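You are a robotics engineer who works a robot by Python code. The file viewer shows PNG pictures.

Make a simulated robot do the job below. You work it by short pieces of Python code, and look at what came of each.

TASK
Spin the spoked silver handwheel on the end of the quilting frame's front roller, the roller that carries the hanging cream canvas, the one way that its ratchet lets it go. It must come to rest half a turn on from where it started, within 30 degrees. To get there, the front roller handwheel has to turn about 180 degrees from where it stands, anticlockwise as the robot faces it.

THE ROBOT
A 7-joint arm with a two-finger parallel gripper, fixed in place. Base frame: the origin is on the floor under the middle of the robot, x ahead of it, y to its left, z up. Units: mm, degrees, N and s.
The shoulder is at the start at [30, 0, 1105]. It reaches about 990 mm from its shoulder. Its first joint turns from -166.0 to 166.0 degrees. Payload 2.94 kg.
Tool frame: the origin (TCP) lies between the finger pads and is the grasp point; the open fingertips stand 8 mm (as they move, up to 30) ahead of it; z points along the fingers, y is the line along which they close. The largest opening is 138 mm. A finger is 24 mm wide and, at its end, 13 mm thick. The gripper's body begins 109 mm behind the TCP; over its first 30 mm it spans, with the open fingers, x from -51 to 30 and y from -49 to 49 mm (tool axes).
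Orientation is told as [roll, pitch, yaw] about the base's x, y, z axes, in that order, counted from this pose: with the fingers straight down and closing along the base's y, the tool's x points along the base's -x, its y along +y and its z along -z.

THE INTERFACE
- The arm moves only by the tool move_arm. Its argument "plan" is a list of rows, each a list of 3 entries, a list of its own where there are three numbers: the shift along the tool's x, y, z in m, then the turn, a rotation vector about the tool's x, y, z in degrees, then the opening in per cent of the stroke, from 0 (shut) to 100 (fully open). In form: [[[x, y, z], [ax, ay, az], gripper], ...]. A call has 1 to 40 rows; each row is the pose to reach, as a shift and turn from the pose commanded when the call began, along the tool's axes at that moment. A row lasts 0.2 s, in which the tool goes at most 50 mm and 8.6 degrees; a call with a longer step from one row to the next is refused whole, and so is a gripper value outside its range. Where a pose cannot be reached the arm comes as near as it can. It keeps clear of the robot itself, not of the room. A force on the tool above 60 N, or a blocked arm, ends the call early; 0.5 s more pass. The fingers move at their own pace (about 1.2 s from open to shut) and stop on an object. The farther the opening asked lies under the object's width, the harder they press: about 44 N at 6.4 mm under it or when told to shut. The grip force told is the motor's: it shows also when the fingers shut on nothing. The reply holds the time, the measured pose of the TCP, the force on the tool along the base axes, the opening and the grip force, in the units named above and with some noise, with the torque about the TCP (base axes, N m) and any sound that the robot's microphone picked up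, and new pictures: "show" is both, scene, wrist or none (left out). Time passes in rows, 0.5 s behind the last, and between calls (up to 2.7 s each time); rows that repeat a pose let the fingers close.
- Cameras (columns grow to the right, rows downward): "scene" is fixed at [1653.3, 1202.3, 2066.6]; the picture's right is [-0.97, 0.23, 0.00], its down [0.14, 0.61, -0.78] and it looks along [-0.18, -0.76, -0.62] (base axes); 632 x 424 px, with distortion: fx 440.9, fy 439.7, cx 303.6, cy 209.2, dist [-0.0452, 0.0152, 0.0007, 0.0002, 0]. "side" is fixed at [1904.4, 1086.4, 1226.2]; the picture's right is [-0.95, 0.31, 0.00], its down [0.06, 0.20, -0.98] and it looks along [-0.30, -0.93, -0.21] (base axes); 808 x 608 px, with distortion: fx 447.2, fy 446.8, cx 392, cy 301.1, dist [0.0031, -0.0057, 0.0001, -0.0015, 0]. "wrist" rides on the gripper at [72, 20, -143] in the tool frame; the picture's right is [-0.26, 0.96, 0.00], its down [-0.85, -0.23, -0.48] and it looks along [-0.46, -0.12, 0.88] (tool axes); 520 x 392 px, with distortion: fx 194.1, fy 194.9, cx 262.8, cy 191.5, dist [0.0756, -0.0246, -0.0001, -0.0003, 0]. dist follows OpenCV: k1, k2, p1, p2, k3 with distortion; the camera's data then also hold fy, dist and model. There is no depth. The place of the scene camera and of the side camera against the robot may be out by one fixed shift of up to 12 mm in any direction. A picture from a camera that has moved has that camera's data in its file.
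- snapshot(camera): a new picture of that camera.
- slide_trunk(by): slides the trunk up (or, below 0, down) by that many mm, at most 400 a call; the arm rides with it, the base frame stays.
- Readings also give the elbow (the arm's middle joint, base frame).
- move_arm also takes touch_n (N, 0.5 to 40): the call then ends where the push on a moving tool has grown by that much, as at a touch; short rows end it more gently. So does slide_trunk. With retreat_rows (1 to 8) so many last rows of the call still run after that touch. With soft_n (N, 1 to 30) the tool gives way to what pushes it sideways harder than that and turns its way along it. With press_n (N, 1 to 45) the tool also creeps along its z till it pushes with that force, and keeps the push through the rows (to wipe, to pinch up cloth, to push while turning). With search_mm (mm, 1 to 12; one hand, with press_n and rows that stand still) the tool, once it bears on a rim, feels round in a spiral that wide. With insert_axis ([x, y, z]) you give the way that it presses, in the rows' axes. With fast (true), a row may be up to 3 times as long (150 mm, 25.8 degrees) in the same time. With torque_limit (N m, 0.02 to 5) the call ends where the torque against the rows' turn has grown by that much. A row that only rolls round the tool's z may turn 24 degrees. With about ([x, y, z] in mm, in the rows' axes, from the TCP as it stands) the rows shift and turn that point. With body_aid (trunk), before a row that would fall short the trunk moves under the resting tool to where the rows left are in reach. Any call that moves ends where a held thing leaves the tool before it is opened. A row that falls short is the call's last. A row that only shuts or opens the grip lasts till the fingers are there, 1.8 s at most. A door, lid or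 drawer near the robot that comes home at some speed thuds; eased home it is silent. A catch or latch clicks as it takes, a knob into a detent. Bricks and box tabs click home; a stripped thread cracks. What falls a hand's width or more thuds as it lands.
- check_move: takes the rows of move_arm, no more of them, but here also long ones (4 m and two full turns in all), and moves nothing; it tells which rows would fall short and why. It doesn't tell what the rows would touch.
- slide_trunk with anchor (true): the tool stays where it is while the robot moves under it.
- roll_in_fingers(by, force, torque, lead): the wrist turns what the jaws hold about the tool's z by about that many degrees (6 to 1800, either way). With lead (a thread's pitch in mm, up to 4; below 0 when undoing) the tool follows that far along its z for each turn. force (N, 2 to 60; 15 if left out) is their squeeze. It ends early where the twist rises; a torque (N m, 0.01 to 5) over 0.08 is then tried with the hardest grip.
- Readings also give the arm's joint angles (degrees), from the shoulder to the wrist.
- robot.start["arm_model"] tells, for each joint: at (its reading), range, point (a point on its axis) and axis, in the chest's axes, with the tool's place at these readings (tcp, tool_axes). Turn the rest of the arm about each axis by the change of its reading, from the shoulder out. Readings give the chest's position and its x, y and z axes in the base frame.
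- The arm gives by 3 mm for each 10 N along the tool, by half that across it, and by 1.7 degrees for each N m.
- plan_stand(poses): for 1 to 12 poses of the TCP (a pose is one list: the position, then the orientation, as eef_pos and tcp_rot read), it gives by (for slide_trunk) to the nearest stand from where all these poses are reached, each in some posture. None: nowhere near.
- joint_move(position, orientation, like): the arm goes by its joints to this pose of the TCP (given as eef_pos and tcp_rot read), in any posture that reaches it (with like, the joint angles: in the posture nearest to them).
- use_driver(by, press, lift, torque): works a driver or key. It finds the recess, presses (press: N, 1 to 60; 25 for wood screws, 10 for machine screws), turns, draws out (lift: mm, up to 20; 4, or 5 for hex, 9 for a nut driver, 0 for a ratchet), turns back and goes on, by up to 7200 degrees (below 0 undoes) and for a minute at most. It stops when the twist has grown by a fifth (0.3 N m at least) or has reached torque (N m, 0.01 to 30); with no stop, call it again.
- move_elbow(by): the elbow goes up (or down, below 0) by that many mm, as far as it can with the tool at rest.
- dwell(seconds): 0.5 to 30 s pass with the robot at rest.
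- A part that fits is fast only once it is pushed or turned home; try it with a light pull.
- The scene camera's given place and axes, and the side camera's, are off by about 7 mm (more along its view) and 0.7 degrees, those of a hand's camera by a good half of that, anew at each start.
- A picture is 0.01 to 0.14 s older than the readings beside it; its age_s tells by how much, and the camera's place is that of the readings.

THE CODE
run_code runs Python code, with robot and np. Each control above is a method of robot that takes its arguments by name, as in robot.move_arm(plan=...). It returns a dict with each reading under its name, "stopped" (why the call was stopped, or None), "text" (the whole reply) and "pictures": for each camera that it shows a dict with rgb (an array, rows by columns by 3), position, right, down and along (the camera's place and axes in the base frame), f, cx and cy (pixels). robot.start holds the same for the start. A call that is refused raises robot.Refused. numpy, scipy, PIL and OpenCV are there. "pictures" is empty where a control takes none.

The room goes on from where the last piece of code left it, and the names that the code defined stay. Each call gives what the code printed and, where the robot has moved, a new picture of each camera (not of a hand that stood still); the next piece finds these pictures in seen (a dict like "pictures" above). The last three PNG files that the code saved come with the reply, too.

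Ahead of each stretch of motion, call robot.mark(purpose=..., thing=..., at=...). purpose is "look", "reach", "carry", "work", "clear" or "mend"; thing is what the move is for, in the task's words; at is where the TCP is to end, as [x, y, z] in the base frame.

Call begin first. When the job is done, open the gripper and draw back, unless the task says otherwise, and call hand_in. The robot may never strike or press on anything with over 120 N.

Request:
begin()

```text
The code runs in /workdir/runs/start0.
time_s: 0.0
eef_pos: [317.8, -394.1, 1103.5]
tcp_rot: [0.1, 0.0, -0.1]
ft_force: [-0.4, 0.7, 0.0]
wrist_torque: [0.02, -0.02, 0.01]
grip_width: 138.1
grip_force: 0.1
joint angles: [48.9, 17.8, -6.3, 88.2, 2.0, 74.1, -55.5]
elbow: [118.8, -110.1, 1438.9]
trunk travel left (down, up): [-325.0, 129.0]
chest position: [1.2, -1.5, 1104.4]
chest axes: [[1.0, -0.0004, 0.0], [0.0004, 1.0, 0.0], [0.0, 0.0, 1.0]]
at 0 s; pictures: scene, wrist, side
```

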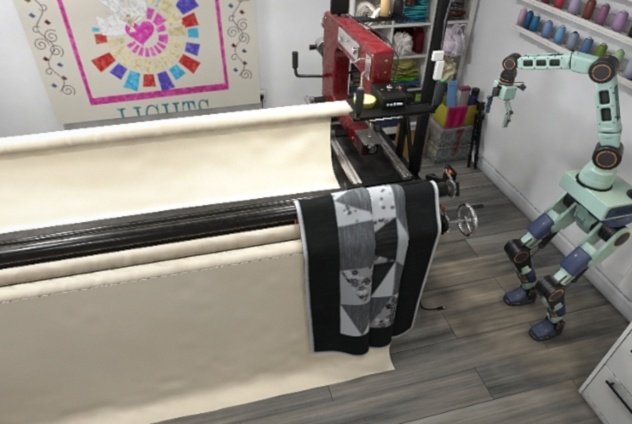

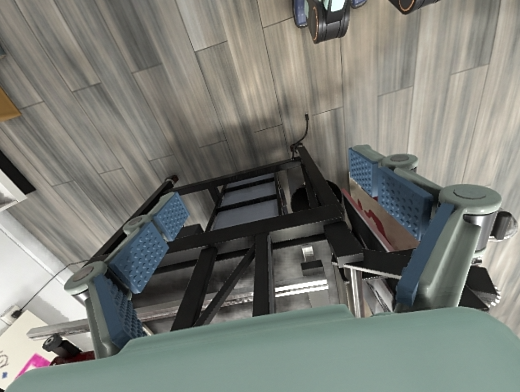

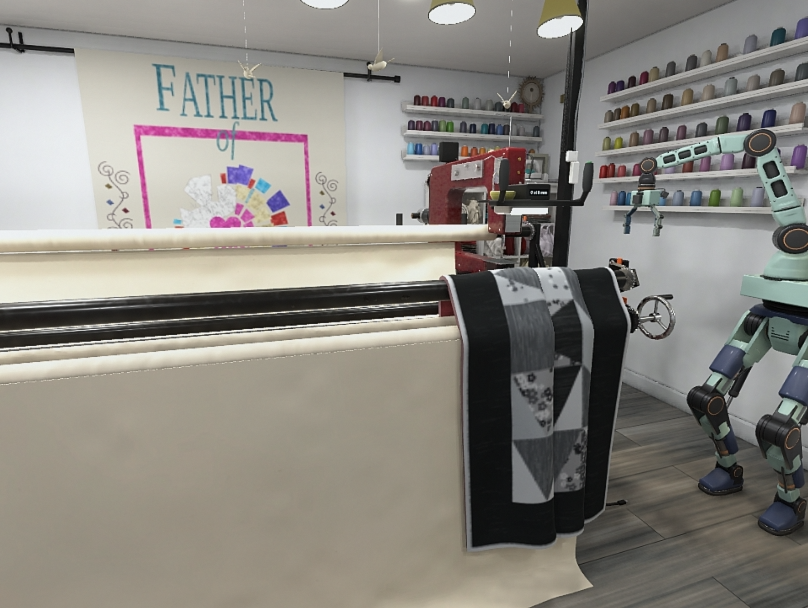

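```python
import numpy as np, cv2, json
from PIL import Image
print(robot.start.keys())
for k,v in robot.start.items():
    if k!='pictures': print(k, v)
P=robot.start['pictures']
for k,v in P.items():
    print(k,{a:b for a,b in v.items() if a!='rgb'})
def crop(rgb,box,s,name):
    im=Image.fromarray(rgb).crop(box); im=im.resize((im.width*s,im.height*s),Image.BICUBIC); im.save(name)
crop(P['scene']['rgb'],(420,155,510,255),9,'a.png')
crop(P['side']['rgb'],(595,245,695,355),9,'b.png')
```

```text
dict_keys(['stopped', 'text', 'time_s', 'eef_pos', 'tcp_rot', 'ft_force', 'wrist_torque', 'grip_width', 'grip_force', 'joint angles', 'elbow', 'trunk travel left (down, up)', 'chest position', 'chest axes', 'pictures', 'arm_model'])
stopped None
text time_s: 0.0
eef_pos: [317.8, -394.1, 1103.5]
tcp_rot: [0.1, 0.0, -0.1]
ft_force: [-0.4, 0.7, 0.0]
wrist_torque: [0.02, -0.02, 0.01]
grip_width: 138.1
grip_force: 0.1
joint angles: [48.9, 17.8, -6.3, 88.2, 2.0, 74.1, -55.5]
elbow: [118.8, -110.1, 1438.9]
trunk travel left (down, up): [-325.0, 129.0]
chest position: [1.2, -1.5, 1104.4]
chest axes: [[1.0, -0.0004, 0.0], [0.0004, 1.0, 0.0], [0.0, 0.0, 1.0]]
time_s 0.0
eef_pos [317.8, -394.1, 1103.5]
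tcp_rot [0.1, 0.0, -0.1]
ft_force [-0.4, 0.7, 0.0]
wrist_torque [0.02, -0.02, 0.01]
grip_width 138.1
grip_force 0.1
joint angles [48.9, 17.8, -6.3, 88.2, 2.0, 74.1, -55.5]
elbow [118.8, -110.1, 1438.9]
trunk travel left (down, up) [-325.0, 129.0]
chest position [1.2, -1.5, 1104.4]
chest axes [[1.0, -0.0004, 0.0], [0.0004, 1.0, 0.0], [0.0, 0.0, 1.0]]
arm_model {'at': [48.94, 17.76, -6.33, 88.21, 2.0, 74.14, -55.52], 'range': [[-164.0, 164.0], [-84.0, 118.0], [-147.0, 147.0], [2.0, 147.0], [-164.0, 164.0], [-115.0, 115.0], [-172.0, 172.0]], 'point': [[30.0, 0.0, -140.0], [30.0, 0.0, 0.0], [51.6, -24.8, 102.9], [120.5, -109.7, 332.5], [187.8, -205.5, 334.8], [317.4, -394.3, 269.7], [317.4, -394.3, 199.7]], 'axis': [[0.0, 0.0, -1.0], [0.7541, 0.6568, 0.0], [0.2003, -0.23, 0.9524], [0.8185, 0.5736, -0.0336], [0.5445, -0.793, -0.2733], [0.8244, 0.566, 0.0], [0.0001, -0.0001, -1.0]], 'slides': [False, False, False, False, False, False, False], 'tcp': [317.4, -394.3, -2.3], 'tool_axes': [[-1.0, 0.0002, -0.0001], [0.0002, 1.0, -0.0001], [0.0001, -0.0001, -1.0]]}
scene {'position': array([1653.3, 1202.3, 2066.6]), 'right': array([-0.974 ,  0.2266,  0.    ]), 'down': array([ 0.1408,  0.6053, -0.7834]), 'along': array([-0.1775, -0.763 , -0.6215]), 'f': 440.9, 'cx': 303.6, 'cy': 209.2, 'fy': 439.7, 'dist': array([-0.0452,  0.0152,  0.0007,  0.0002,  0.    ]), 'model': 'radial', 'age_s': 0.045}
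wrist {'position': array([ 244.8, -375.5, 1242.7]), 'right': array([2.631e-01, 9.647e-01, 6.000e-04]), 'down': array([ 0.8479, -0.2316,  0.4769]), 'along': array([ 0.4602, -0.125 , -0.879 ]), 'f': 194.1, 'cx': 262.8, 'cy': 191.5, 'fy': 194.9, 'dist': array([ 0.0756, -0.0246, -0.0001, -0.0003,  0.    ]), 'model': 'radial', 'age_s': 0.025}
side {'position': array([1904.4, 1086.4, 1226.2]), 'right': array([-0.9519,  0.3063,  0.    ]), 'down': array([ 0.0641,  0.1992, -0.9779]), 'along': array([-0.2995, -0.9309, -0.2092]), 'f': 447.2, 'cx': 392.0, 'cy': 301.1, 'fy': 446.8, 'dist': array([ 0.0031, -0.0057,  0.0001, -0.0015,  0.    ]), 'model': 'radial', 'age_s': 0.024}
at 0 s; pictures: a.png, b.png
```

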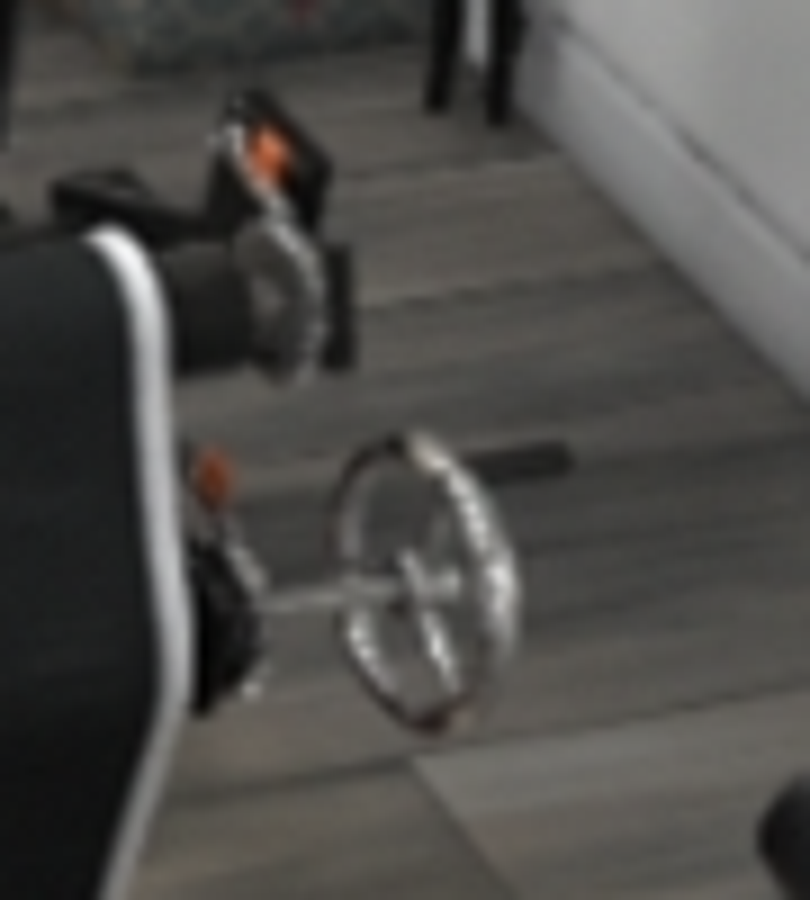

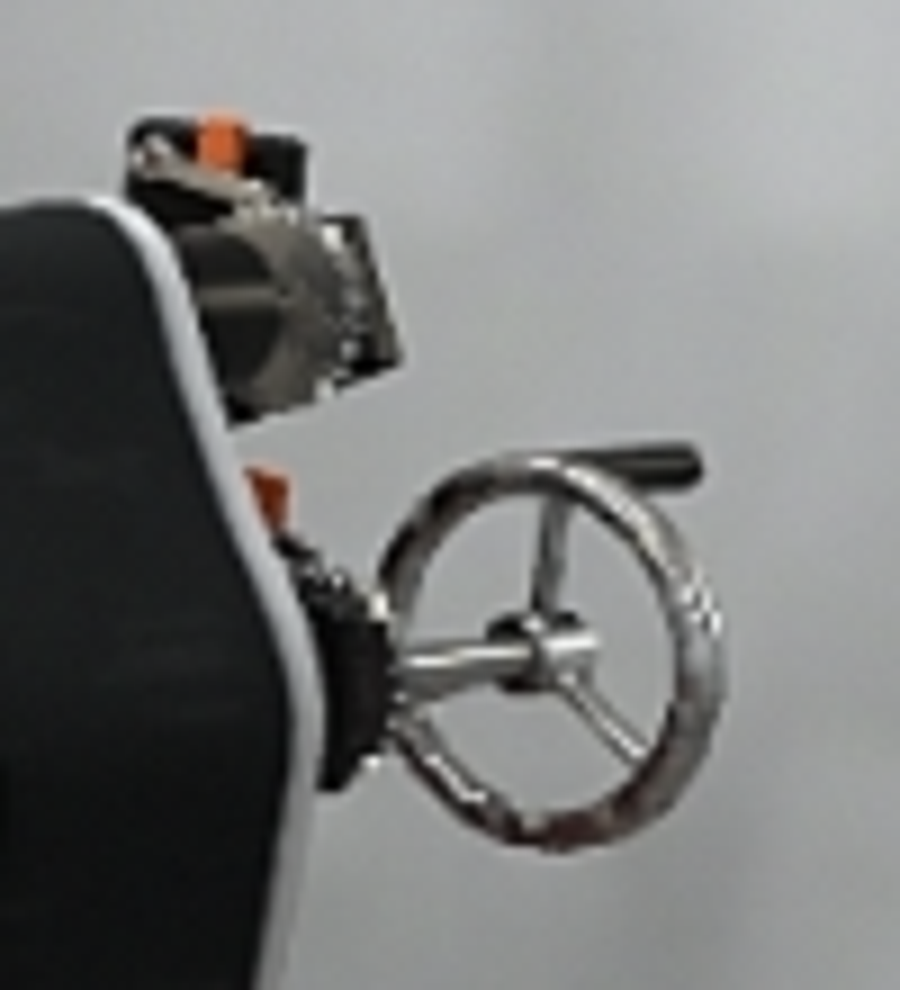

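```python
def avg(cam,n=8):
    L=[robot.snapshot(camera=cam)['pictures'][cam] for _ in range(n)]
    d=dict(L[-1]); d['rgb']=np.mean([l['rgb'].astype(float) for l in L],0).round().astype(np.uint8); return d
S0={c:avg(c) for c in ['scene','side','wrist']}
def K(c): return np.array([[c['f'],0,c['cx']],[0,c.get('fy',c['f']),c['cy']],[0,0,1.]])
def Rc(c): return np.array([c['right'],c['down'],c['along']],float)
def ray(c,uv):
    p=cv2.undistortPoints(np.array([[uv]],float),K(c),np.array(c['dist'],float))[0,0]
    d=Rc(c).T@np.array([p[0],p[1],1]); return np.array(c['position'],float),d/np.linalg.norm(d)
def proj(c,X):
    X=np.atleast_2d(X).astype(float); Y=(X-c['position'])@Rc(c).T
    return cv2.projectPoints(Y,np.zeros(3),np.zeros(3),K(c),np.array(c['dist'],float))[0][:,0]
def tri(obs):
    A=np.zeros((3,3));b=np.zeros(3);rs=[ray(c,uv) for c,uv in obs]
    for o,d in rs:
        M=np.eye(3)-np.outer(d,d);A+=M;b+=M@o
    X=np.linalg.solve(A,b)
    return X,[np.linalg.norm(np.cross(X-o,d)) for o,d in rs]
def un(box,s,p): return (box[0]+(p[0]+.5)/s-.5, box[1]+(p[1]+.5)/s-.5)
ba=(420,155,510,255);bb=(595,245,695,355)
for n,pa,pb in [('hub',(420,588),(545,650)),('tip',(565,458),(690,464)),('shaft',(270,603),(400,662)),('orange',(267,152),(222,145)),('or2',(212,478),(265,497))]:
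    print(n,tri([(S0['scene'],un(ba,9,pa)),(S0['side'],un(bb,9,pb))]))
crop(S0['scene']['rgb'],(435,190,495,245),16,'a.png')
crop(S0['side']['rgb'],(625,285,685,345),16,'b.png')
crop(S0['wrist']['rgb'],(400,160,520,330),6,'c.png')
```

```text
hub (array([650.89930318, -18.36911024, 873.00914478]), [np.float64(15.623647623909424), np.float64(15.62364762390957)])
tip (array([591.50488349, -19.78080579, 938.78132259]), [np.float64(16.125552541012137), np.float64(16.125552541012205)])
shaft (array([727.18336737, -15.8822826 , 877.02415775]), [np.float64(19.75891368404864), np.float64(19.7589136840486)])
orange (array([ 702.83711656, -142.07573547, 1046.56927263]), [np.float64(16.557501701265814), np.float64(16.557501701265643)])
or2 (array([751.53896148, -54.8972484 , 929.38358617]), [np.float64(15.645960430490662), np.float64(15.64596043049089)])
at 0 s; pictures: a.png, b.png, c.png
```

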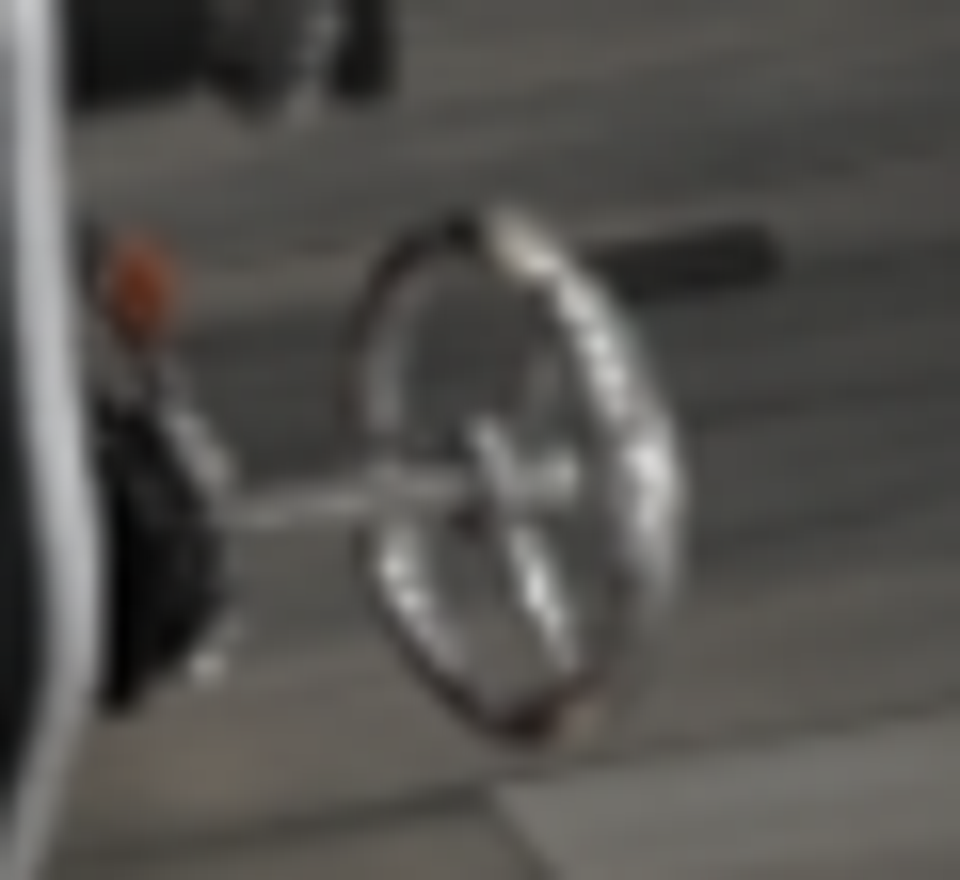

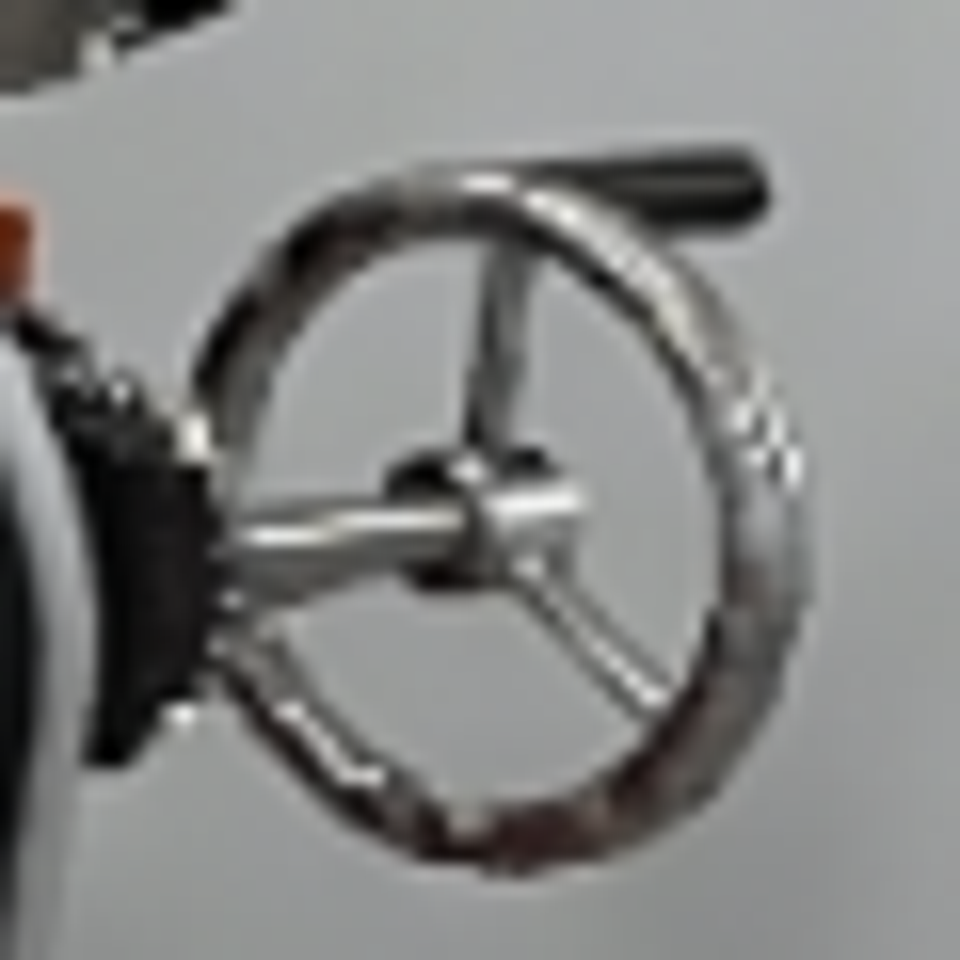

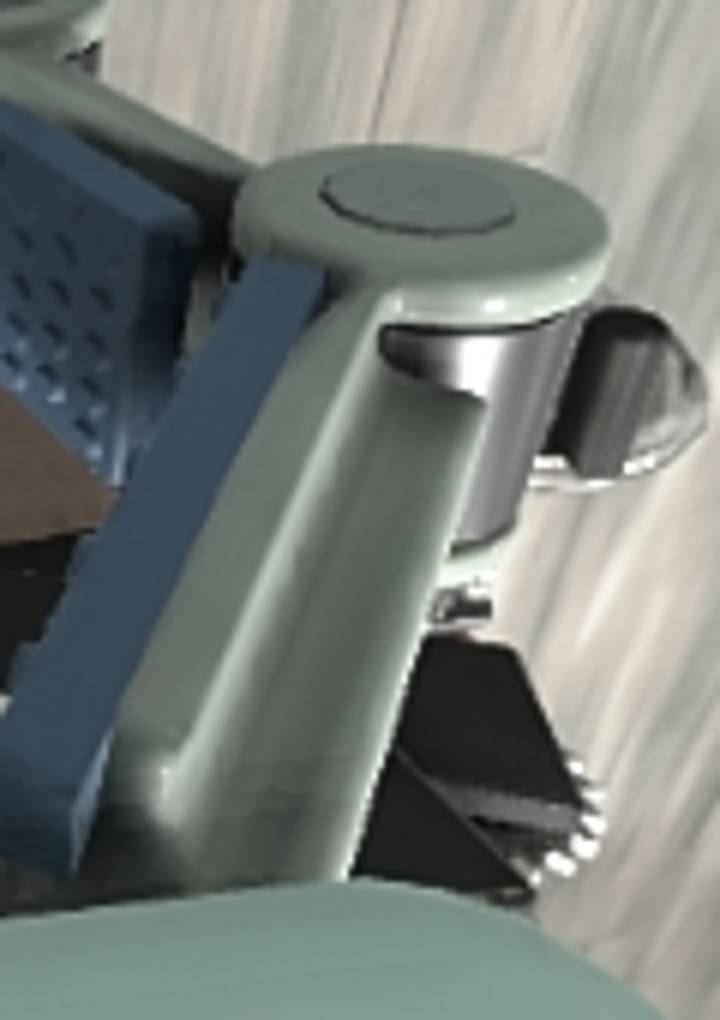

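```python
from PIL import ImageDraw
from scipy.spatial.transform import Rotation as Ro
R0=np.diag([-1,1,-1.])
def Rt(rot): return Ro.from_euler('xyz',rot,degrees=True).as_matrix()@R0
def rot_of(R): return Ro.from_matrix(R@R0.T).as_euler('xyz',degrees=True)
def over(c,box,s,name,pts=(),lines=()):
    im=Image.fromarray(c['rgb']).crop(box); im=im.resize((im.width*s,im.height*s),Image.BICUBIC); d=ImageDraw.Draw(im)
    f=lambda uv:((uv[0]-box[0]+.5)*s-.5,(uv[1]-box[1]+.5)*s-.5)
    for X in pts:
        x,y=f(proj(c,X)[0]); d.ellipse([x-3,y-3,x+3,y+3],outline='red',width=2)
    for L in lines:
        d.line([f(u) for u in proj(c,np.array(L))],fill='lime',width=1)
    im.save(name)
p0=np.array(robot.start['eef_pos']);Rs=Rt(robot.start['tcp_rot'])
ch=np.array(robot.start['chest position'])
pts=[p0+Rs@np.array(v) for v in [(0,75,8),(0,-75,8),(0,0,-109),(72,20,-143)]]+[ch+np.array(p) for p in robot.start['arm_model']['point']]
over(S0['scene'],(470,35,632,200),6,'a.png',pts)
over(S0['side'],(610,115,808,270),5,'b.png',pts)
for n,uv in [('tip',un((400,160),6,(625,325))),('base',un((400,160),6,(595,470)))]:
    o,d=ray(S0['wrist'],uv); print(n,uv,[ (o+d*(z-o[2])/d[2]).round(1) for z in (920,940,960)])
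```

```text
tip (503.75, 213.75) [array([580.9,   8.4, 920. ]), array([560.1, -15.4, 940. ]), array([539.2, -39.2, 960. ])]
base (498.75, 237.91666666666669) [array([644.3,  15.1, 920. ]), array([619.5,  -9.1, 940. ]), array([594.8, -33.3, 960. ])]
at 0 s; pictures: a.png, b.png
```

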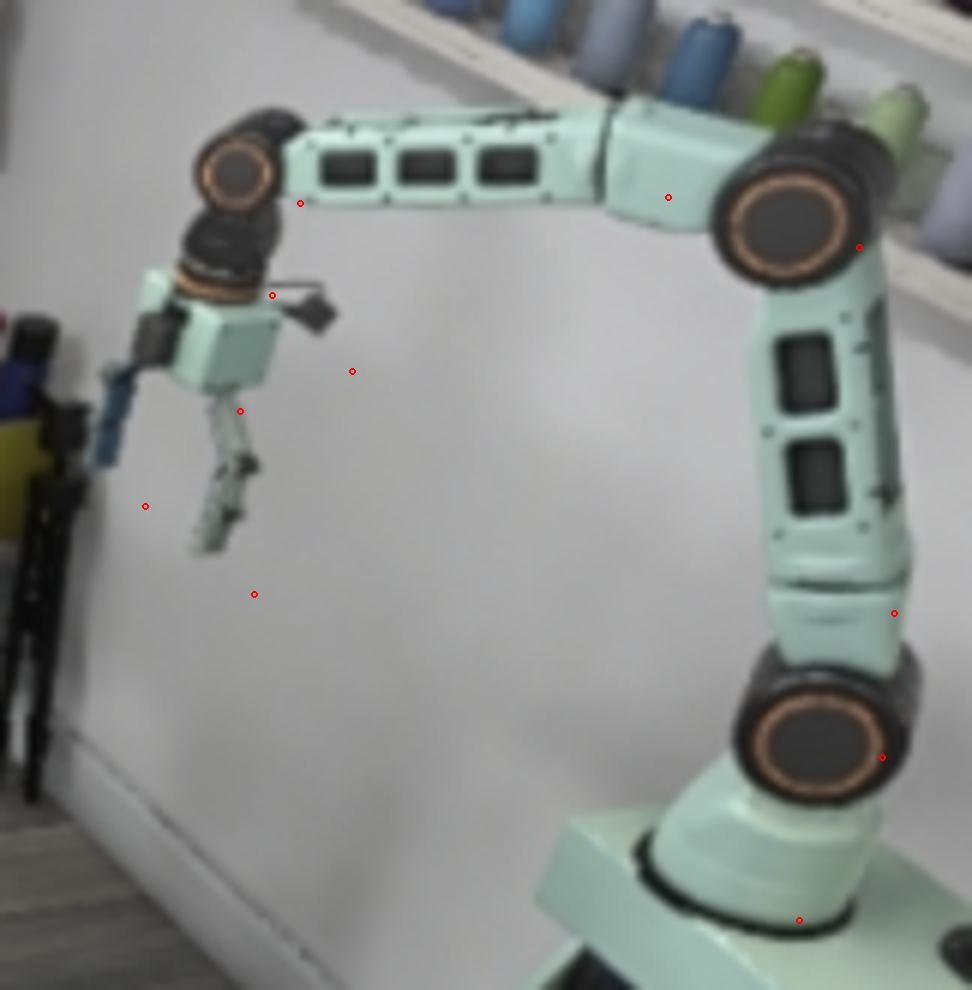

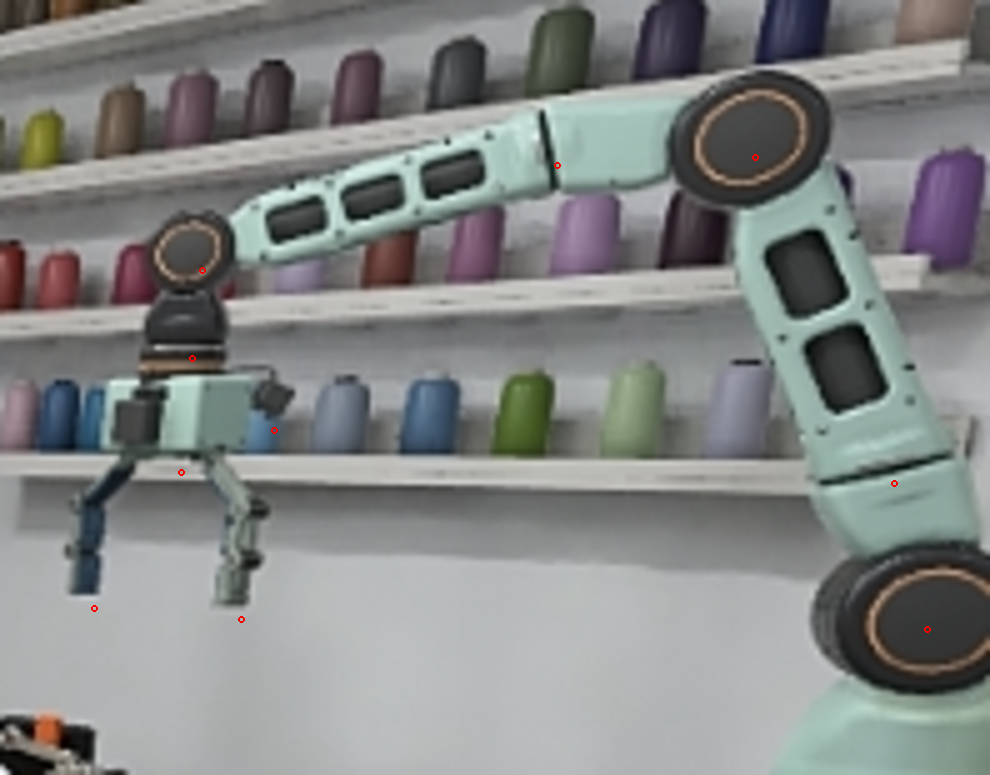

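```python
from scipy.optimize import least_squares
def corr(c,Xs,uvs):
    def mk(w):
        d=dict(c);R=Rc(c)@Ro.from_rotvec(w[:3]).as_matrix(); d['right'],d['down'],d['along']=R; d['position']=np.array(c['position'])+w[3:]; return d
    r=least_squares(lambda w:np.r_[(proj(mk(w),np.array(Xs))-np.array(uvs)).ravel()/0.5,w[:3]/0.012,w[3:]/7],np.zeros(6),x_scale=[.01]*3+[5]*3)
    print(np.degrees(r.x[:3]),r.x[3:],r.fun[:-6]*.5); return mk(r.x)
tips=[p0+Rs@np.array(v) for v in [(0,75,8),(0,-75,8)]]
CS=corr(S0['scene'],tips,[un((470,35),6,(208,548)),un((470,35),6,(103,463))])
CD=corr(S0['side'],tips,[un((610,115),5,(232,603)),un((610,115),5,(85,593))])
for n,pa,pb in [('hub',(420,588),(545,650)),('tip',(565,458),(690,464)),('shaft',(270,603),(400,662)),('orange',(267,152),(222,145)),('or2',(212,478),(265,497))]:
    print(n,tri([(CS,un(ba,9,pa)),(CD,un(bb,9,pb))]))
print(tri([(CS,un(ba,9,(565,458))),(CD,un(bb,9,(690,464))),(S0['wrist'],(503.75,213.75))]))
# roller direction from canvas roller lines
def plane(c,a,b):
    o,d1=ray(c,a);_,d2=ray(c,b);n=np.cross(d1,d2);return n/np.linalg.norm(n)
for c,a,b in [(CS,(0,222),(300,189)),(CS,(0,285),(298,238)),(CS,(0,140),(345,100)),(CD,(0,304),(440,282)),(CD,(0,368),(450,317))]:
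    n=plane(c,a,b);d=np.cross(n,[0,0,1]);d/=np.linalg.norm(d);print(d,np.degrees(np.arctan(d[1]/d[0])))
crop(S0['scene']['rgb'],(0,80,340,320),3,'a.png')
crop(S0['side']['rgb'],(0,210,480,400),2,'b.png')
```

```text
[-0.74529571  0.06538389  0.8559676 ] [-1.48854263  2.8331875  -1.37234574] [ 0.23644983  0.18362373 -0.19591169 -0.12994154]
[-0.16421842  0.27602824  0.21780609] [-0.34818177  0.39271011 -1.06281352] [-0.02004911  0.09757065  0.03175149 -0.08064675]
hub (array([640.48505675,   1.32701882, 858.16688167]), [np.float64(0.4156335304910428), np.float64(0.4156335304912927)])
tip (array([ 5.80300906e+02, -5.96932937e-01,  9.23421938e+02]), [np.float64(0.16276790315208942), np.float64(0.1627679031522886)])
shaft (array([716.71749092,   2.97345022, 862.33787561]), [np.float64(4.081718497017017), np.float64(4.081718497017084)])
orange (array([ 692.3047313 , -122.47413871, 1031.65170991]), [np.float64(1.1633227003205937), np.float64(1.16332270032076)])
or2 (array([741.89510624, -35.17917738, 915.33392864]), [np.float64(0.20969460067746562), np.float64(0.2096946006775179)])
(array([5.79200319e+02, 8.98604535e-01, 9.23764841e+02]), [np.float64(1.9689522932346968), np.float64(1.7373903815793474), np.float64(3.679663907482393)])
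[ 0.9981577  -0.06067294  0.        ] -3.4784395893792923
[ 0.99993349 -0.01153313  0.        ] -0.6608144816218299
[ 0.99999357  0.00358631 -0.        ] 0.2054810579855482
[ 0.99831037 -0.05810686  0.        ] -3.331154061358113
[ 0.99670645  0.08109408 -0.        ] 4.651456315512007
at 0 s; pictures: a.png, b.png
```

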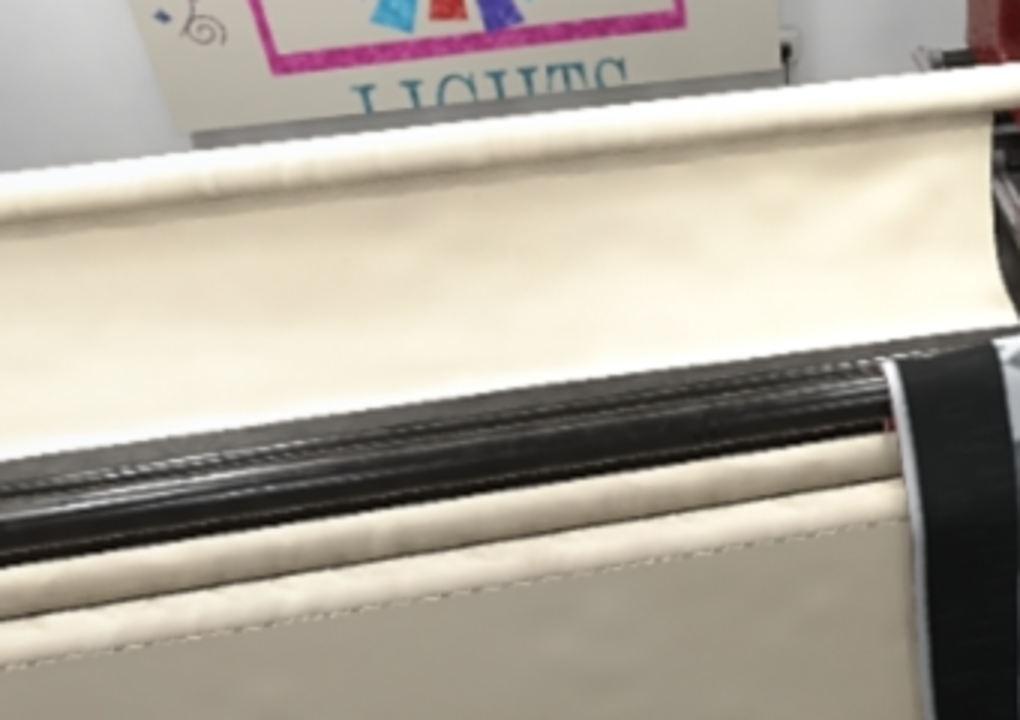

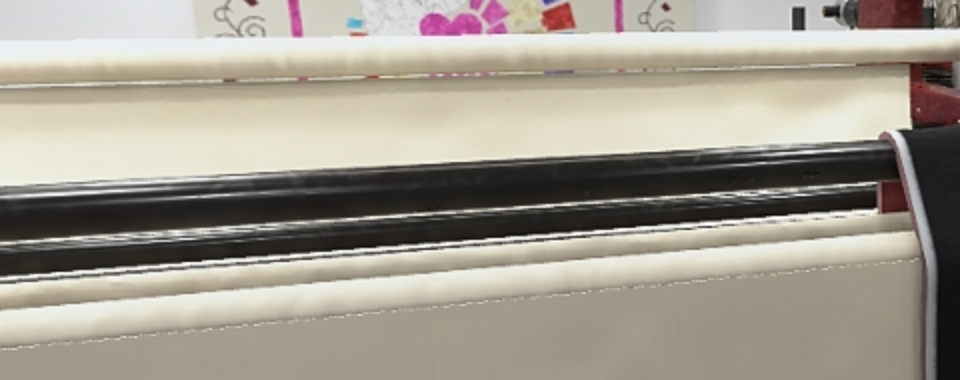

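```python
for c,box,s,a,b in [(CS,(0,80),3,(0,621),(900,477)),(CS,(0,80),3,(0,668),(900,519)),(CS,(0,80),3,(0,568),(890,432)),(CS,(0,80),3,(0,175),(1010,64)),(CD,(0,210),2,(0,349),(915,258)),(CD,(0,210),2,(0,311),(912,231)),(CD,(0,210),2,(0,187),(880,141))]:
    n=plane(c,un(box,s,a),un(box,s,b));d=np.cross(n,[0,0,1]);d/=np.linalg.norm(d);print(np.degrees(np.arctan(d[1]/d[0])))
# rim centre-line points
rs=[(460,228),(400,275),(372,380),(378,520),(410,630),(470,700),(530,722),(590,695),(635,620),(655,500),(625,380),(570,290),(515,242)]
rd=[(480,200),(380,210),(290,265),(235,370),(245,660),(320,760),(420,825),(520,842),(620,818),(710,745),(765,600),(755,460),(705,345),(610,250)]
rays=[ray(CS,un((435,190),16,p)) for p in rs]+[ray(CD,un((625,285),16,p)) for p in rd]
def circ(c,r,yaw=0,n=360):
    t=np.linspace(0,2*np.pi,n);e=np.array([-np.sin(yaw),np.cos(yaw),0])
    return c+r*(np.outer(np.sin(t),e)+np.outer(np.cos(t),[0,0,1]))
def res(w,yaw=None):
    C=circ(w[:3],w[3],w[4] if yaw is None else yaw,3000)
    return [np.min(np.linalg.norm(np.cross(C-o,d),axis=1)) for o,d in rays]
r=least_squares(res,[640,1,858,68,0.001],x_scale=[1,1,1,1,.01],diff_step=None);print(r.x,np.degrees(r.x[4]),np.round(r.fun,1))
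r=least_squares(lambda w:res(w,0),[640,1,858,68]);print(r.x,np.round(r.fun,1))
C0=r.x[:3];Rr=r.x[3]
tip,e=tri([(CS,un((435,190),16,(765,255))),(CD,un((625,285),16,(742,188)))]);print(tip,e,tip-C0)
for n,uv in [('spoke top',(510,240)),('spoke right',(680,725))]:
    o,d=ray(CD,un((625,285),16,uv));X=o+d*(C0[0]-o[0])/d[0];print(n,X-C0,np.degrees(np.arctan2(X[1]-C0[1],X[2]-C0[2])))
over(CS,(435,190,495,245),16,'a.png',[C0,tip],[circ(C0,Rr),[C0,C0+[150,0,0]],[tip,tip+[60,0,0]]])
over(CD,(625,285,685,345),16,'b.png',[C0,tip],[circ(C0,Rr),[C0,C0+[150,0,0]],[tip,tip+[60,0,0]]])
over(S0['wrist'],(440,180,520,280),10,'c.png',[C0,tip],[circ(C0,Rr),[C0,C0+[150,0,0]],[tip,tip+[60,0,0]]])
```

```text
-0.5053555569958503
-0.4621989257029857
-0.6415321991624974
-0.5487974405036921
-0.8618552566030696
-1.2364393785447625
-2.3355065305543365
[ 6.37637160e+02 -4.69124256e+00  8.55567830e+02  6.70332247e+01
 -7.02995457e-03] -0.40278672680377003 [0.  0.8 1.5 0.1 2.7 1.6 0.5 2.4 0.8 2.4 1.7 0.2 0.3 0.4 0.4 1.  0.9 0.7
 0.  0.3 0.6 0.3 0.5 0.4 0.1 0.1 0.7]
[637.5957458   -4.76441928 855.5414857   66.87777084] [0.1 1.  1.8 0.1 2.7 1.8 0.2 2.4 1.  2.2 1.6 0.3 0.1 0.2 0.5 0.9 1.1 0.5
 0.  0.1 0.4 0.2 0.5 0.2 0.1 0.1 0.6]
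[579.49977198  -1.88678247 922.40434116] [np.float64(0.1852389311943923), np.float64(0.18523893119421497)] [-58.09597382   2.87763681  66.86285547]
spoke top [ 0.         -0.13888365 59.38634345] -0.13399431557506558
spoke right [  0.          52.35361101 -29.55672253] 119.44730821850517
at 0 s; pictures: a.png, b.png, c.png
```

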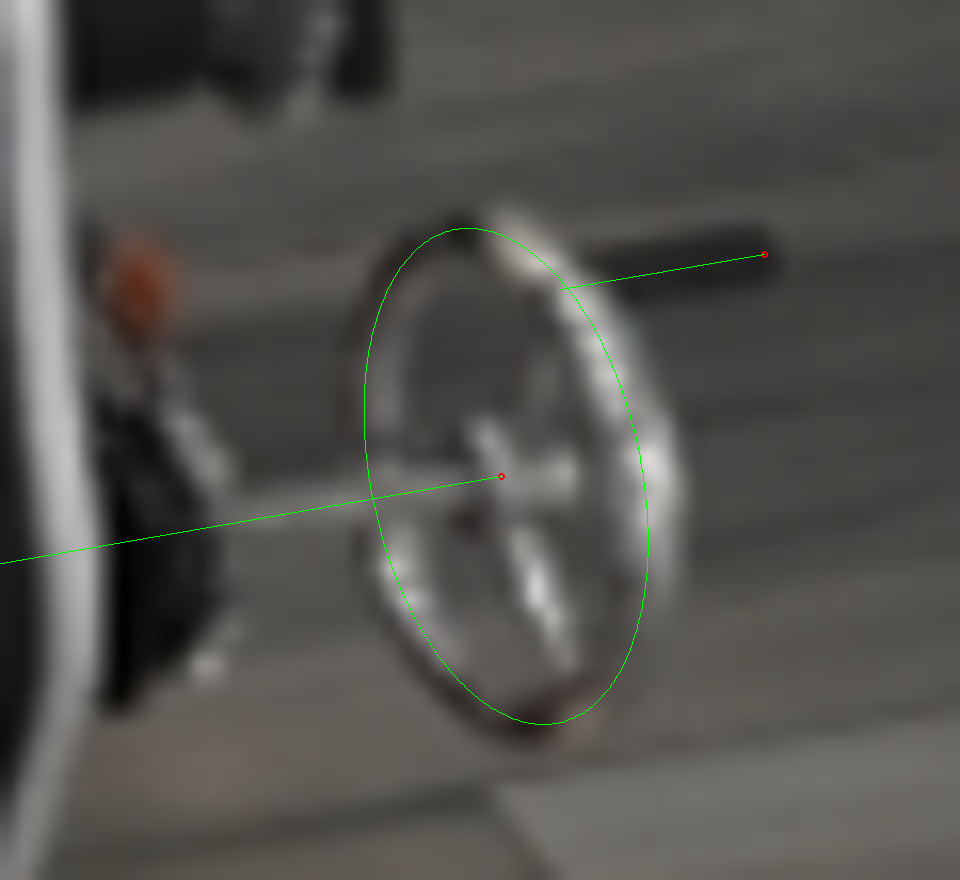

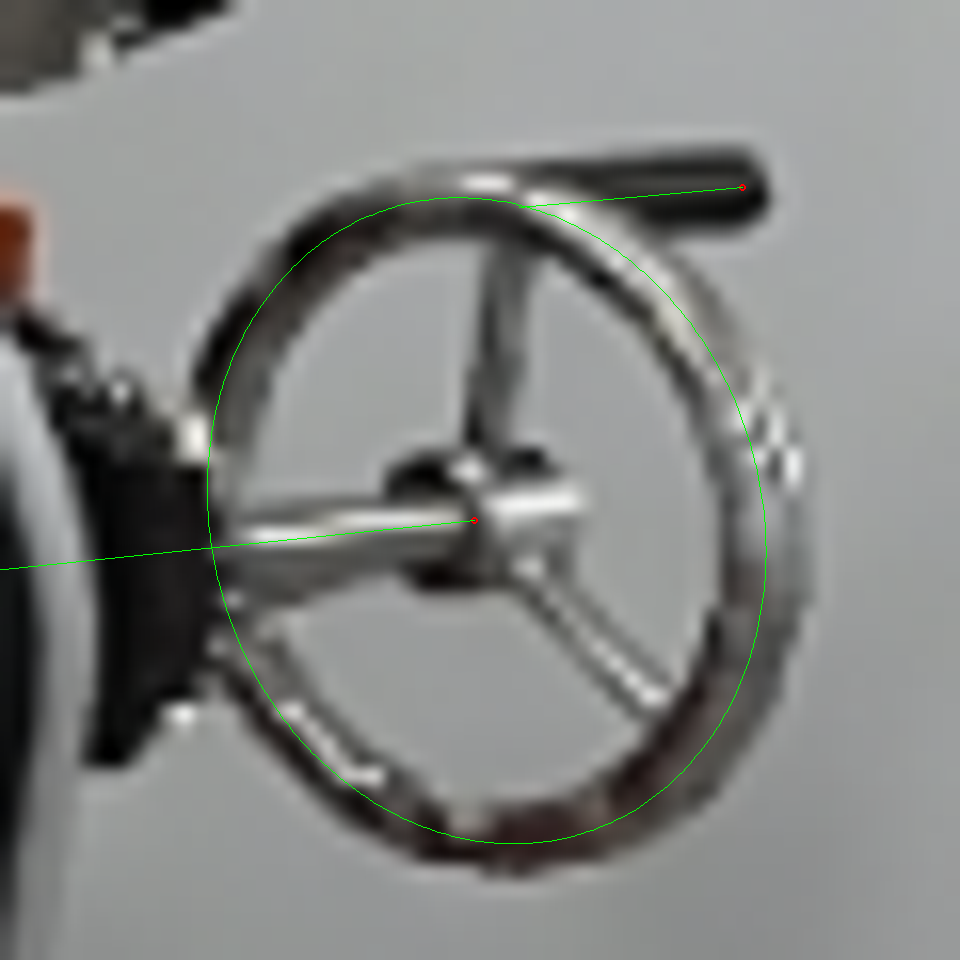

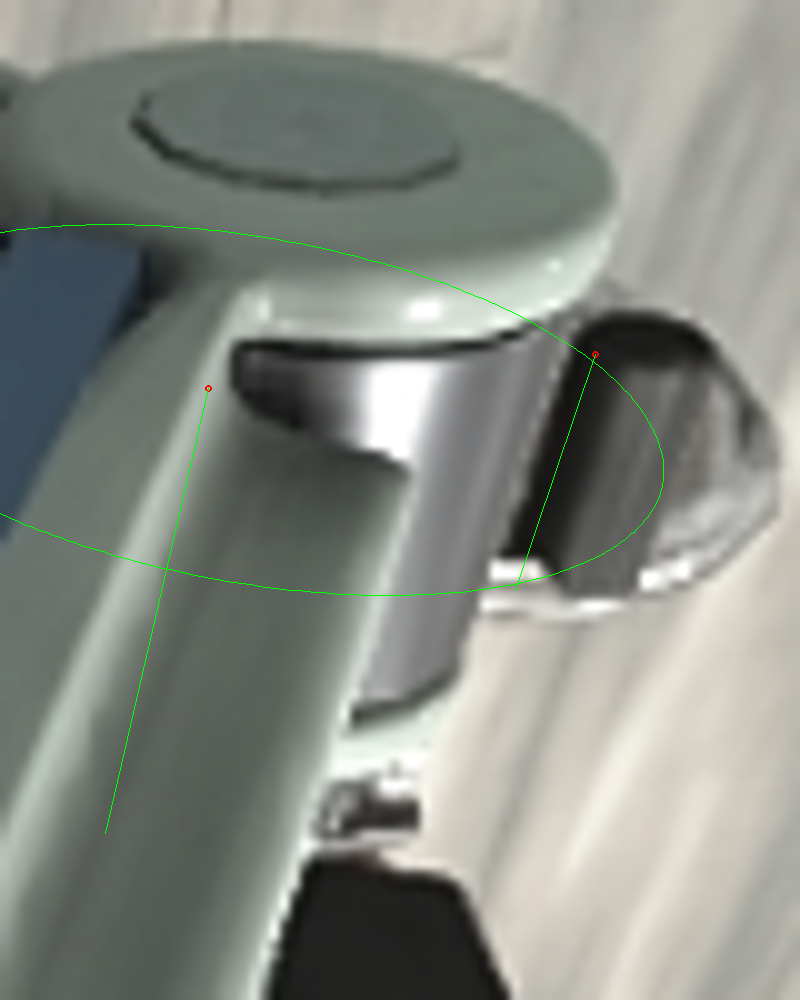

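```python
from scipy.spatial.transform import Slerp
def rows(poses,pc,Rcmd):
    return [[(Rcmd.T@(np.array(p)-pc)/1000).tolist(),np.degrees(Ro.from_matrix(Rcmd.T@R).as_rotvec()).tolist(),float(g)] for p,R,g in poses]
Rf=Ro.from_euler('y',-90,degrees=True).as_matrix()@R0
def Rg(phi): return Rf@Ro.from_euler('z',phi,degrees=True).as_matrix()
Cw=np.array([638,-2,856.])
def approach(phi,pe,n=14):
    sl=Slerp([0,1],Ro.from_matrix([Rs,Rg(phi)]))
    out=[]
    for t in np.linspace(0,1,n+1)[1:]:
        s=t
        out.append((p0+(pe-p0)*s,sl(s).as_matrix(),100-60*s))
    return out
def crank(phi,x,a1=185,n=16):
    return [(np.array([x,Cw[1]+67*np.sin(np.radians(a)),Cw[2]+67*np.cos(np.radians(a))]),Rg(phi-a),0) for a in np.linspace(0,a1,n+1)]
for phi in (0,15,30,45,90):
    ps=approach(phi,np.array([545,-2,923.]))+crank(phi,593)
    ps.append((ps[-1][0]-[60,0,0],ps[-1][1],40))
    try:
        r=robot.check_move(plan=rows(ps,p0,Rs));print(phi,r['text'])
    except robot.Refused as e: print(phi,e)
print(r.keys())
```

```text
0 would fall short: row 9, 10, 11, 12, 13, 14, 15, 16, 17, 18, 19, 20, 21, 22, 23, 24, 25, 26, 27, 28, 29, 30, 31 (row 9: joint 4 at its end (1 is at the shoulder); short by 28.0 mm and 5.0 degrees; another posture of the arm reaches the last pose; with body_aid the robot looks for a place from which the rows are in reach)
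15 would fall short: row 9, 10, 11, 12, 13, 14, 15, 16, 17, 18, 19, 20, 21, 22, 23, 24, 25, 26, 27, 28, 29, 30, 31, 32 (row 9: joint 4 at its end (1 is at the shoulder); short by 16.0 mm and 3.0 degrees; another posture of the arm reaches the last pose; with body_aid the robot looks for a place from which the rows are in reach)
30 would fall short: row 10, 11, 12, 13, 14, 15, 16, 17, 18, 19, 20, 21, 22, 23, 24, 25, 26, 27, 28, 29, 30, 31, 32 (row 10: joint 4 at its end (1 is at the shoulder); short by 35.0 mm and 7.0 degrees; another posture of the arm reaches the last pose; with body_aid the robot looks for a place from which the rows are in reach)
45 would fall short: row 10, 11, 12, 13, 14, 15, 16, 17, 18, 19, 20, 21, 22, 23, 24, 25, 26, 27, 28, 29, 30, 31, 32 (row 10: joint 4 at its end (1 is at the shoulder); short by 23.0 mm and 5.0 degrees; another posture of the arm reaches the last pose; with body_aid the robot looks for a place from which the rows are in reach)
90 would fall short: row 11, 12, 13, 14, 20, 21, 22, 23, 24, 25, 26, 27, 28, 29, 30, 31, 32 (row 11: joint 4 at its end (1 is at the shoulder); short by 7.0 mm and 2.0 degrees; another posture of the arm reaches the last pose; with body_aid the robot looks for a place from which the rows are in reach)
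dict_keys(['stopped', 'text', 'would fall short', 'pictures'])
at 0 s; pictures: scene, wrist, side
```

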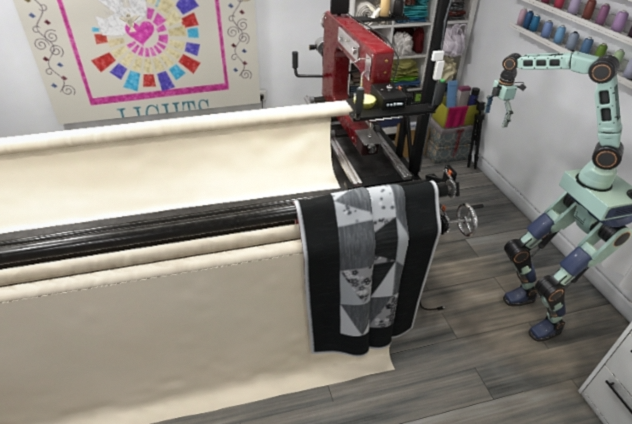

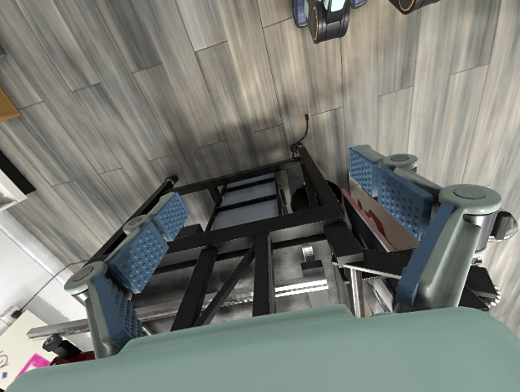

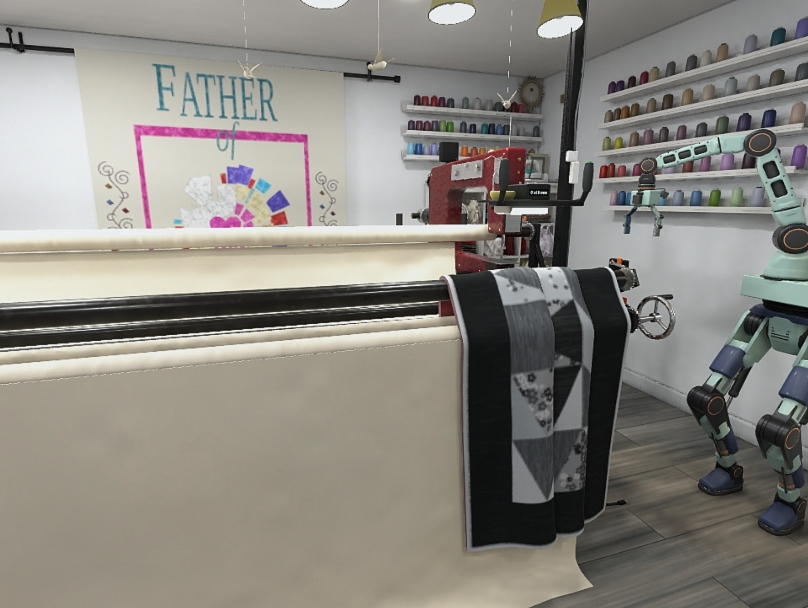

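```python
AM=robot.start['arm_model'];q0=np.array(AM['at']);rng=np.array(AM['range'])
def fk(q,dz=0):
    R=np.eye(3);t=np.zeros(3);pts=[]
    for i in range(7):
        a=np.array(AM['axis'][i]);a=a/np.linalg.norm(a);p=np.array(AM['point'][i])
        pts.append(R@p+t+ch+[0,0,dz])
        Ri=Ro.from_rotvec(a*np.radians(q[i]-q0[i])).as_matrix()
        t=t+R@(p-Ri@p);R=R@Ri
    return R@np.array(AM['tcp'])+t+ch+[0,0,dz],R@np.array(AM['tool_axes']).T,np.array(pts)
def ik_path(ps,q,dz=0,verbose=True):
    out=[]
    for k,(p,R,g) in enumerate(ps):
        def f(x):
            a,b,_=fk(x,dz);return np.r_[a-p,np.degrees(Ro.from_matrix(b@R.T).as_rotvec())*3,(x-q)*0.01]
        r=least_squares(f,np.clip(q,rng[:,0]+.01,rng[:,1]-.01),bounds=(rng[:,0],rng[:,1]));q=r.x;out.append(q)
        if verbose: pts=fk(q,dz)[2];print(k+1,p.round(),q.round(),'err',np.linalg.norm(r.fun[:6]).round(1),'elb',pts[3].round(),'wr',pts[5].round())
    return np.array(out)
def approach2(phi,pe,n=14):
    # interpolate the wrist centre on an arc round the shoulder
    sh=np.array([31,-1.5,1104.4]);w0=p0-272*Rs[:,2]-sh;w1=pe-272*Rg(phi)[:,2]-sh
    sl=Slerp([0,1],Ro.from_matrix([Rs,Rg(phi)]));out=[]
    for s in np.linspace(0,1,n+1)[1:]:
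        w=w0+(w1-w0)*s; L=np.linalg.norm(w0)+(np.linalg.norm(w1)-np.linalg.norm(w0))*(1-(1-s)**1.6)
        w=w/np.linalg.norm(w)*max(L,np.linalg.norm(w));R=sl(s).as_matrix()
        out.append((sh+w+272*R[:,2],R,100-60*s))
    return out
ps=approach2(45,np.array([545,-2,923.]))+crank(45,593)
Q=ik_path(ps,q0)
for phi in (30,45,60,90):
    ps=approach2(phi,np.array([545,-2,923.]))+crank(phi,593)
    ps.append((ps[-1][0]-[60,0,0],ps[-1][1],40))
    r=robot.check_move(plan=rows(ps,p0,Rs));print(phi,r['text'])
```

```text
1 [ 348. -361. 1077.] [ 48.  16.  -5.  95.   8.  67. -53.] err 0.0 elb [ 116. -101. 1442.] wr [ 319. -372. 1347.]
2 [ 379. -329. 1053.] [ 48.  15.  -3. 102.  15.  60. -53.] err 0.0 elb [ 114.  -95. 1444.] wr [ 321. -350. 1318.]
3 [ 411. -298. 1032.] [ 48.  14.  -1. 107.  23.  52. -54.] err 0.0 elb [ 114.  -93. 1444.] wr [ 324. -328. 1288.]
4 [ 442. -269. 1014.] [ 48.  15.   3. 113.  33.  45. -57.] err 0.0 elb [ 116.  -94. 1444.] wr [ 327. -305. 1258.]
5 [ 472. -241.  997.] [ 49.  16.   7. 117.  45.  38. -64.] err 0.0 elb [ 121.  -99. 1441.] wr [ 331. -282. 1226.]
6 [ 501. -213.  982.] [ 51.  18.  13. 122.  62.  31. -77.] err 0.0 elb [ 128. -110. 1436.] wr [ 335. -257. 1192.]
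7 [ 528. -185.  967.] [ 52.  22.  17. 125.  87.  28. -97.] err 0.0 elb [ 140. -123. 1427.] wr [ 338. -230. 1157.]
8 [ 550. -157.  953.] [  46.   25.   14.  129.  113.   32. -119.] err 0.0 elb [ 166. -127. 1416.] wr [ 340. -201. 1119.]
9 [ 568. -129.  939.] [  40.   30.   12.  132.  133.   41. -134.] err 0.0 elb [ 196. -129. 1400.] wr [ 339. -169. 1081.]
10 [578. -99. 928.] [  35.   35.   12.  135.  146.   53. -143.] err 0.0 elb [ 229. -132. 1378.] wr [ 334. -135. 1042.]
11 [580. -71. 919.] [  32.   42.   14.  137.  155.   66. -149.] err 0.0 elb [ 260. -134. 1350.] wr [ 324. -100. 1006.]
12 [574. -44. 916.] [  29.   49.   16.  139.  160.   79. -153.] err 0.0 elb [ 290. -136. 1318.] wr [309. -65. 974.]
13 [562. -21. 917.] [  27.   56.   19.  140.  164.   93. -156.] err 0.0 elb [ 317. -135. 1281.] wr [291. -32. 946.]
14 [545.  -2. 923.] [  27.   63.   23.  141.  164.  106. -161.] err 0.0 elb [ 335. -144. 1239.] wr [273.  -2. 923.]
15 [593.  -2. 923.] [  31.   64.   29.  134.  164.   96. -164.] err 0.0 elb [ 327. -162. 1236.] wr [321.  -2. 923.]
16 [593.  11. 922.] [  27.   63.   26.  133.  164.   98. -172.] err 6.0 elb [ 336. -143. 1238.] wr [321.   2. 918.]
17 [593.  24. 918.] [  17.   61.   15.  132.  164.  100. -172.] err 19.4 elb [ 349.  -93. 1251.] wr [322.  -8. 911.]
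18 [593.  36. 911.] [   7.   59.    3.  132.  164.  100. -172.] err 33.3 elb [ 355.  -42. 1260.] wr [325. -21. 910.]
19 [593.  46. 902.] [  -3.   58.   -8.  131.  164.   99. -172.] err 47.1 elb [ 355.    9. 1264.] wr [331. -33. 916.]
20 [593.  55. 892.] [ -13.   59.  -20.  131.  164.   96. -172.] err 60.3 elb [ 350.   62. 1264.] wr [338. -41. 928.]
21 [593.  61. 880.] [ -24.   60.  -31.  131.  164.   92. -172.] err 72.4 elb [ 337.  115. 1257.] wr [346. -44. 944.]
22 [593.  64. 867.] [ -35.   63.  -42.  131.  164.   87. -172.] err 83.0 elb [ 318.  169. 1243.] wr [355. -39. 962.]
23 [593.  65. 853.] [ -45.   68.  -52.  131.  164.   81. -172.] err 91.6 elb [ 292.  221. 1220.] wr [363. -26. 980.]
24 [593.  63. 840.] [ -55.   74.  -60.  131.  164.   73. -172.] err 98.0 elb [ 258.  268. 1185.] wr [370.  -3. 992.]
25 [593.  58. 827.] [ -96.  118.  -71.  123.  164.   22. -115.] err 72.1 elb [ 31. 313. 926.] wr [343. 153. 912.]
26 [593.  51. 816.] [ -95.  118.  -70.  122.  164.   21. -127.] err 75.7 elb [ 34. 313. 925.] wr [346. 150. 904.]
27 [593.  42. 806.] [ -94.  118.  -69.  122.  164.   21. -138.] err 79.5 elb [ 40. 312. 925.] wr [349. 146. 899.]
28 [593.  31. 798.] [ -93.  118.  -69.  121.  164.   21. -150.] err 83.3 elb [ 47. 312. 925.] wr [352. 139. 895.]
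29 [593.  19. 792.] [ -92.  118.  -69.  121.  164.   22. -162.] err 87.0 elb [ 55. 311. 924.] wr [355. 130. 894.]
30 [593.   6. 789.] [ -91.  118.  -68.  121.  164.   22. -172.] err 90.6 elb [ 60. 311. 924.] wr [357. 125. 892.]
31 [593.  -8. 789.] [ -91.  118.  -67.  118.  157.   13. -172.] err 98.8 elb [ 57. 311. 924.] wr [360. 138. 875.]
30 would fall short: row 15, 16, 17, 18, 19, 20, 21, 22, 23, 24, 25, 26, 27, 28, 29, 30, 31, 32 (row 15: joint 5, 7 at its end (1 is at the shoulder); short by 36.0 mm and 1.0 degrees; another posture of the arm reaches the last pose; with body_aid the robot looks for a place from which the rows are in reach)
45 would fall short: row 16, 17, 18, 19, 20, 21, 22, 23, 24, 25, 26, 27, 28, 29, 30, 31, 32 (row 16: joint 5, 7 at its end (1 is at the shoulder); short by 4.0 mm and 3.0 degrees; another posture of the arm reaches the last pose; with body_aid the robot looks for a place from which the rows are in reach)
60 would fall short: row 17, 18, 19, 20, 21, 22, 23, 24, 25, 26, 27, 28, 29, 30, 31, 32 (row 17: joint 5, 7 at its end (1 is at the shoulder); short by 5.0 mm and 3.0 degrees; another posture of the arm reaches the last pose; with body_aid the robot looks for a place from which the rows are in reach)
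90 would fall short: row 20, 21, 22, 23, 24, 25, 26, 27, 28, 29, 30, 31, 32 (row 20: joint 5, 7 at its end (1 is at the shoulder); short by 14.0 mm and 12.0 degrees; another posture of the arm reaches the last pose; with body_aid the robot looks for a place from which the rows are in reach)
at 0 s; pictures: scene, wrist, side
```

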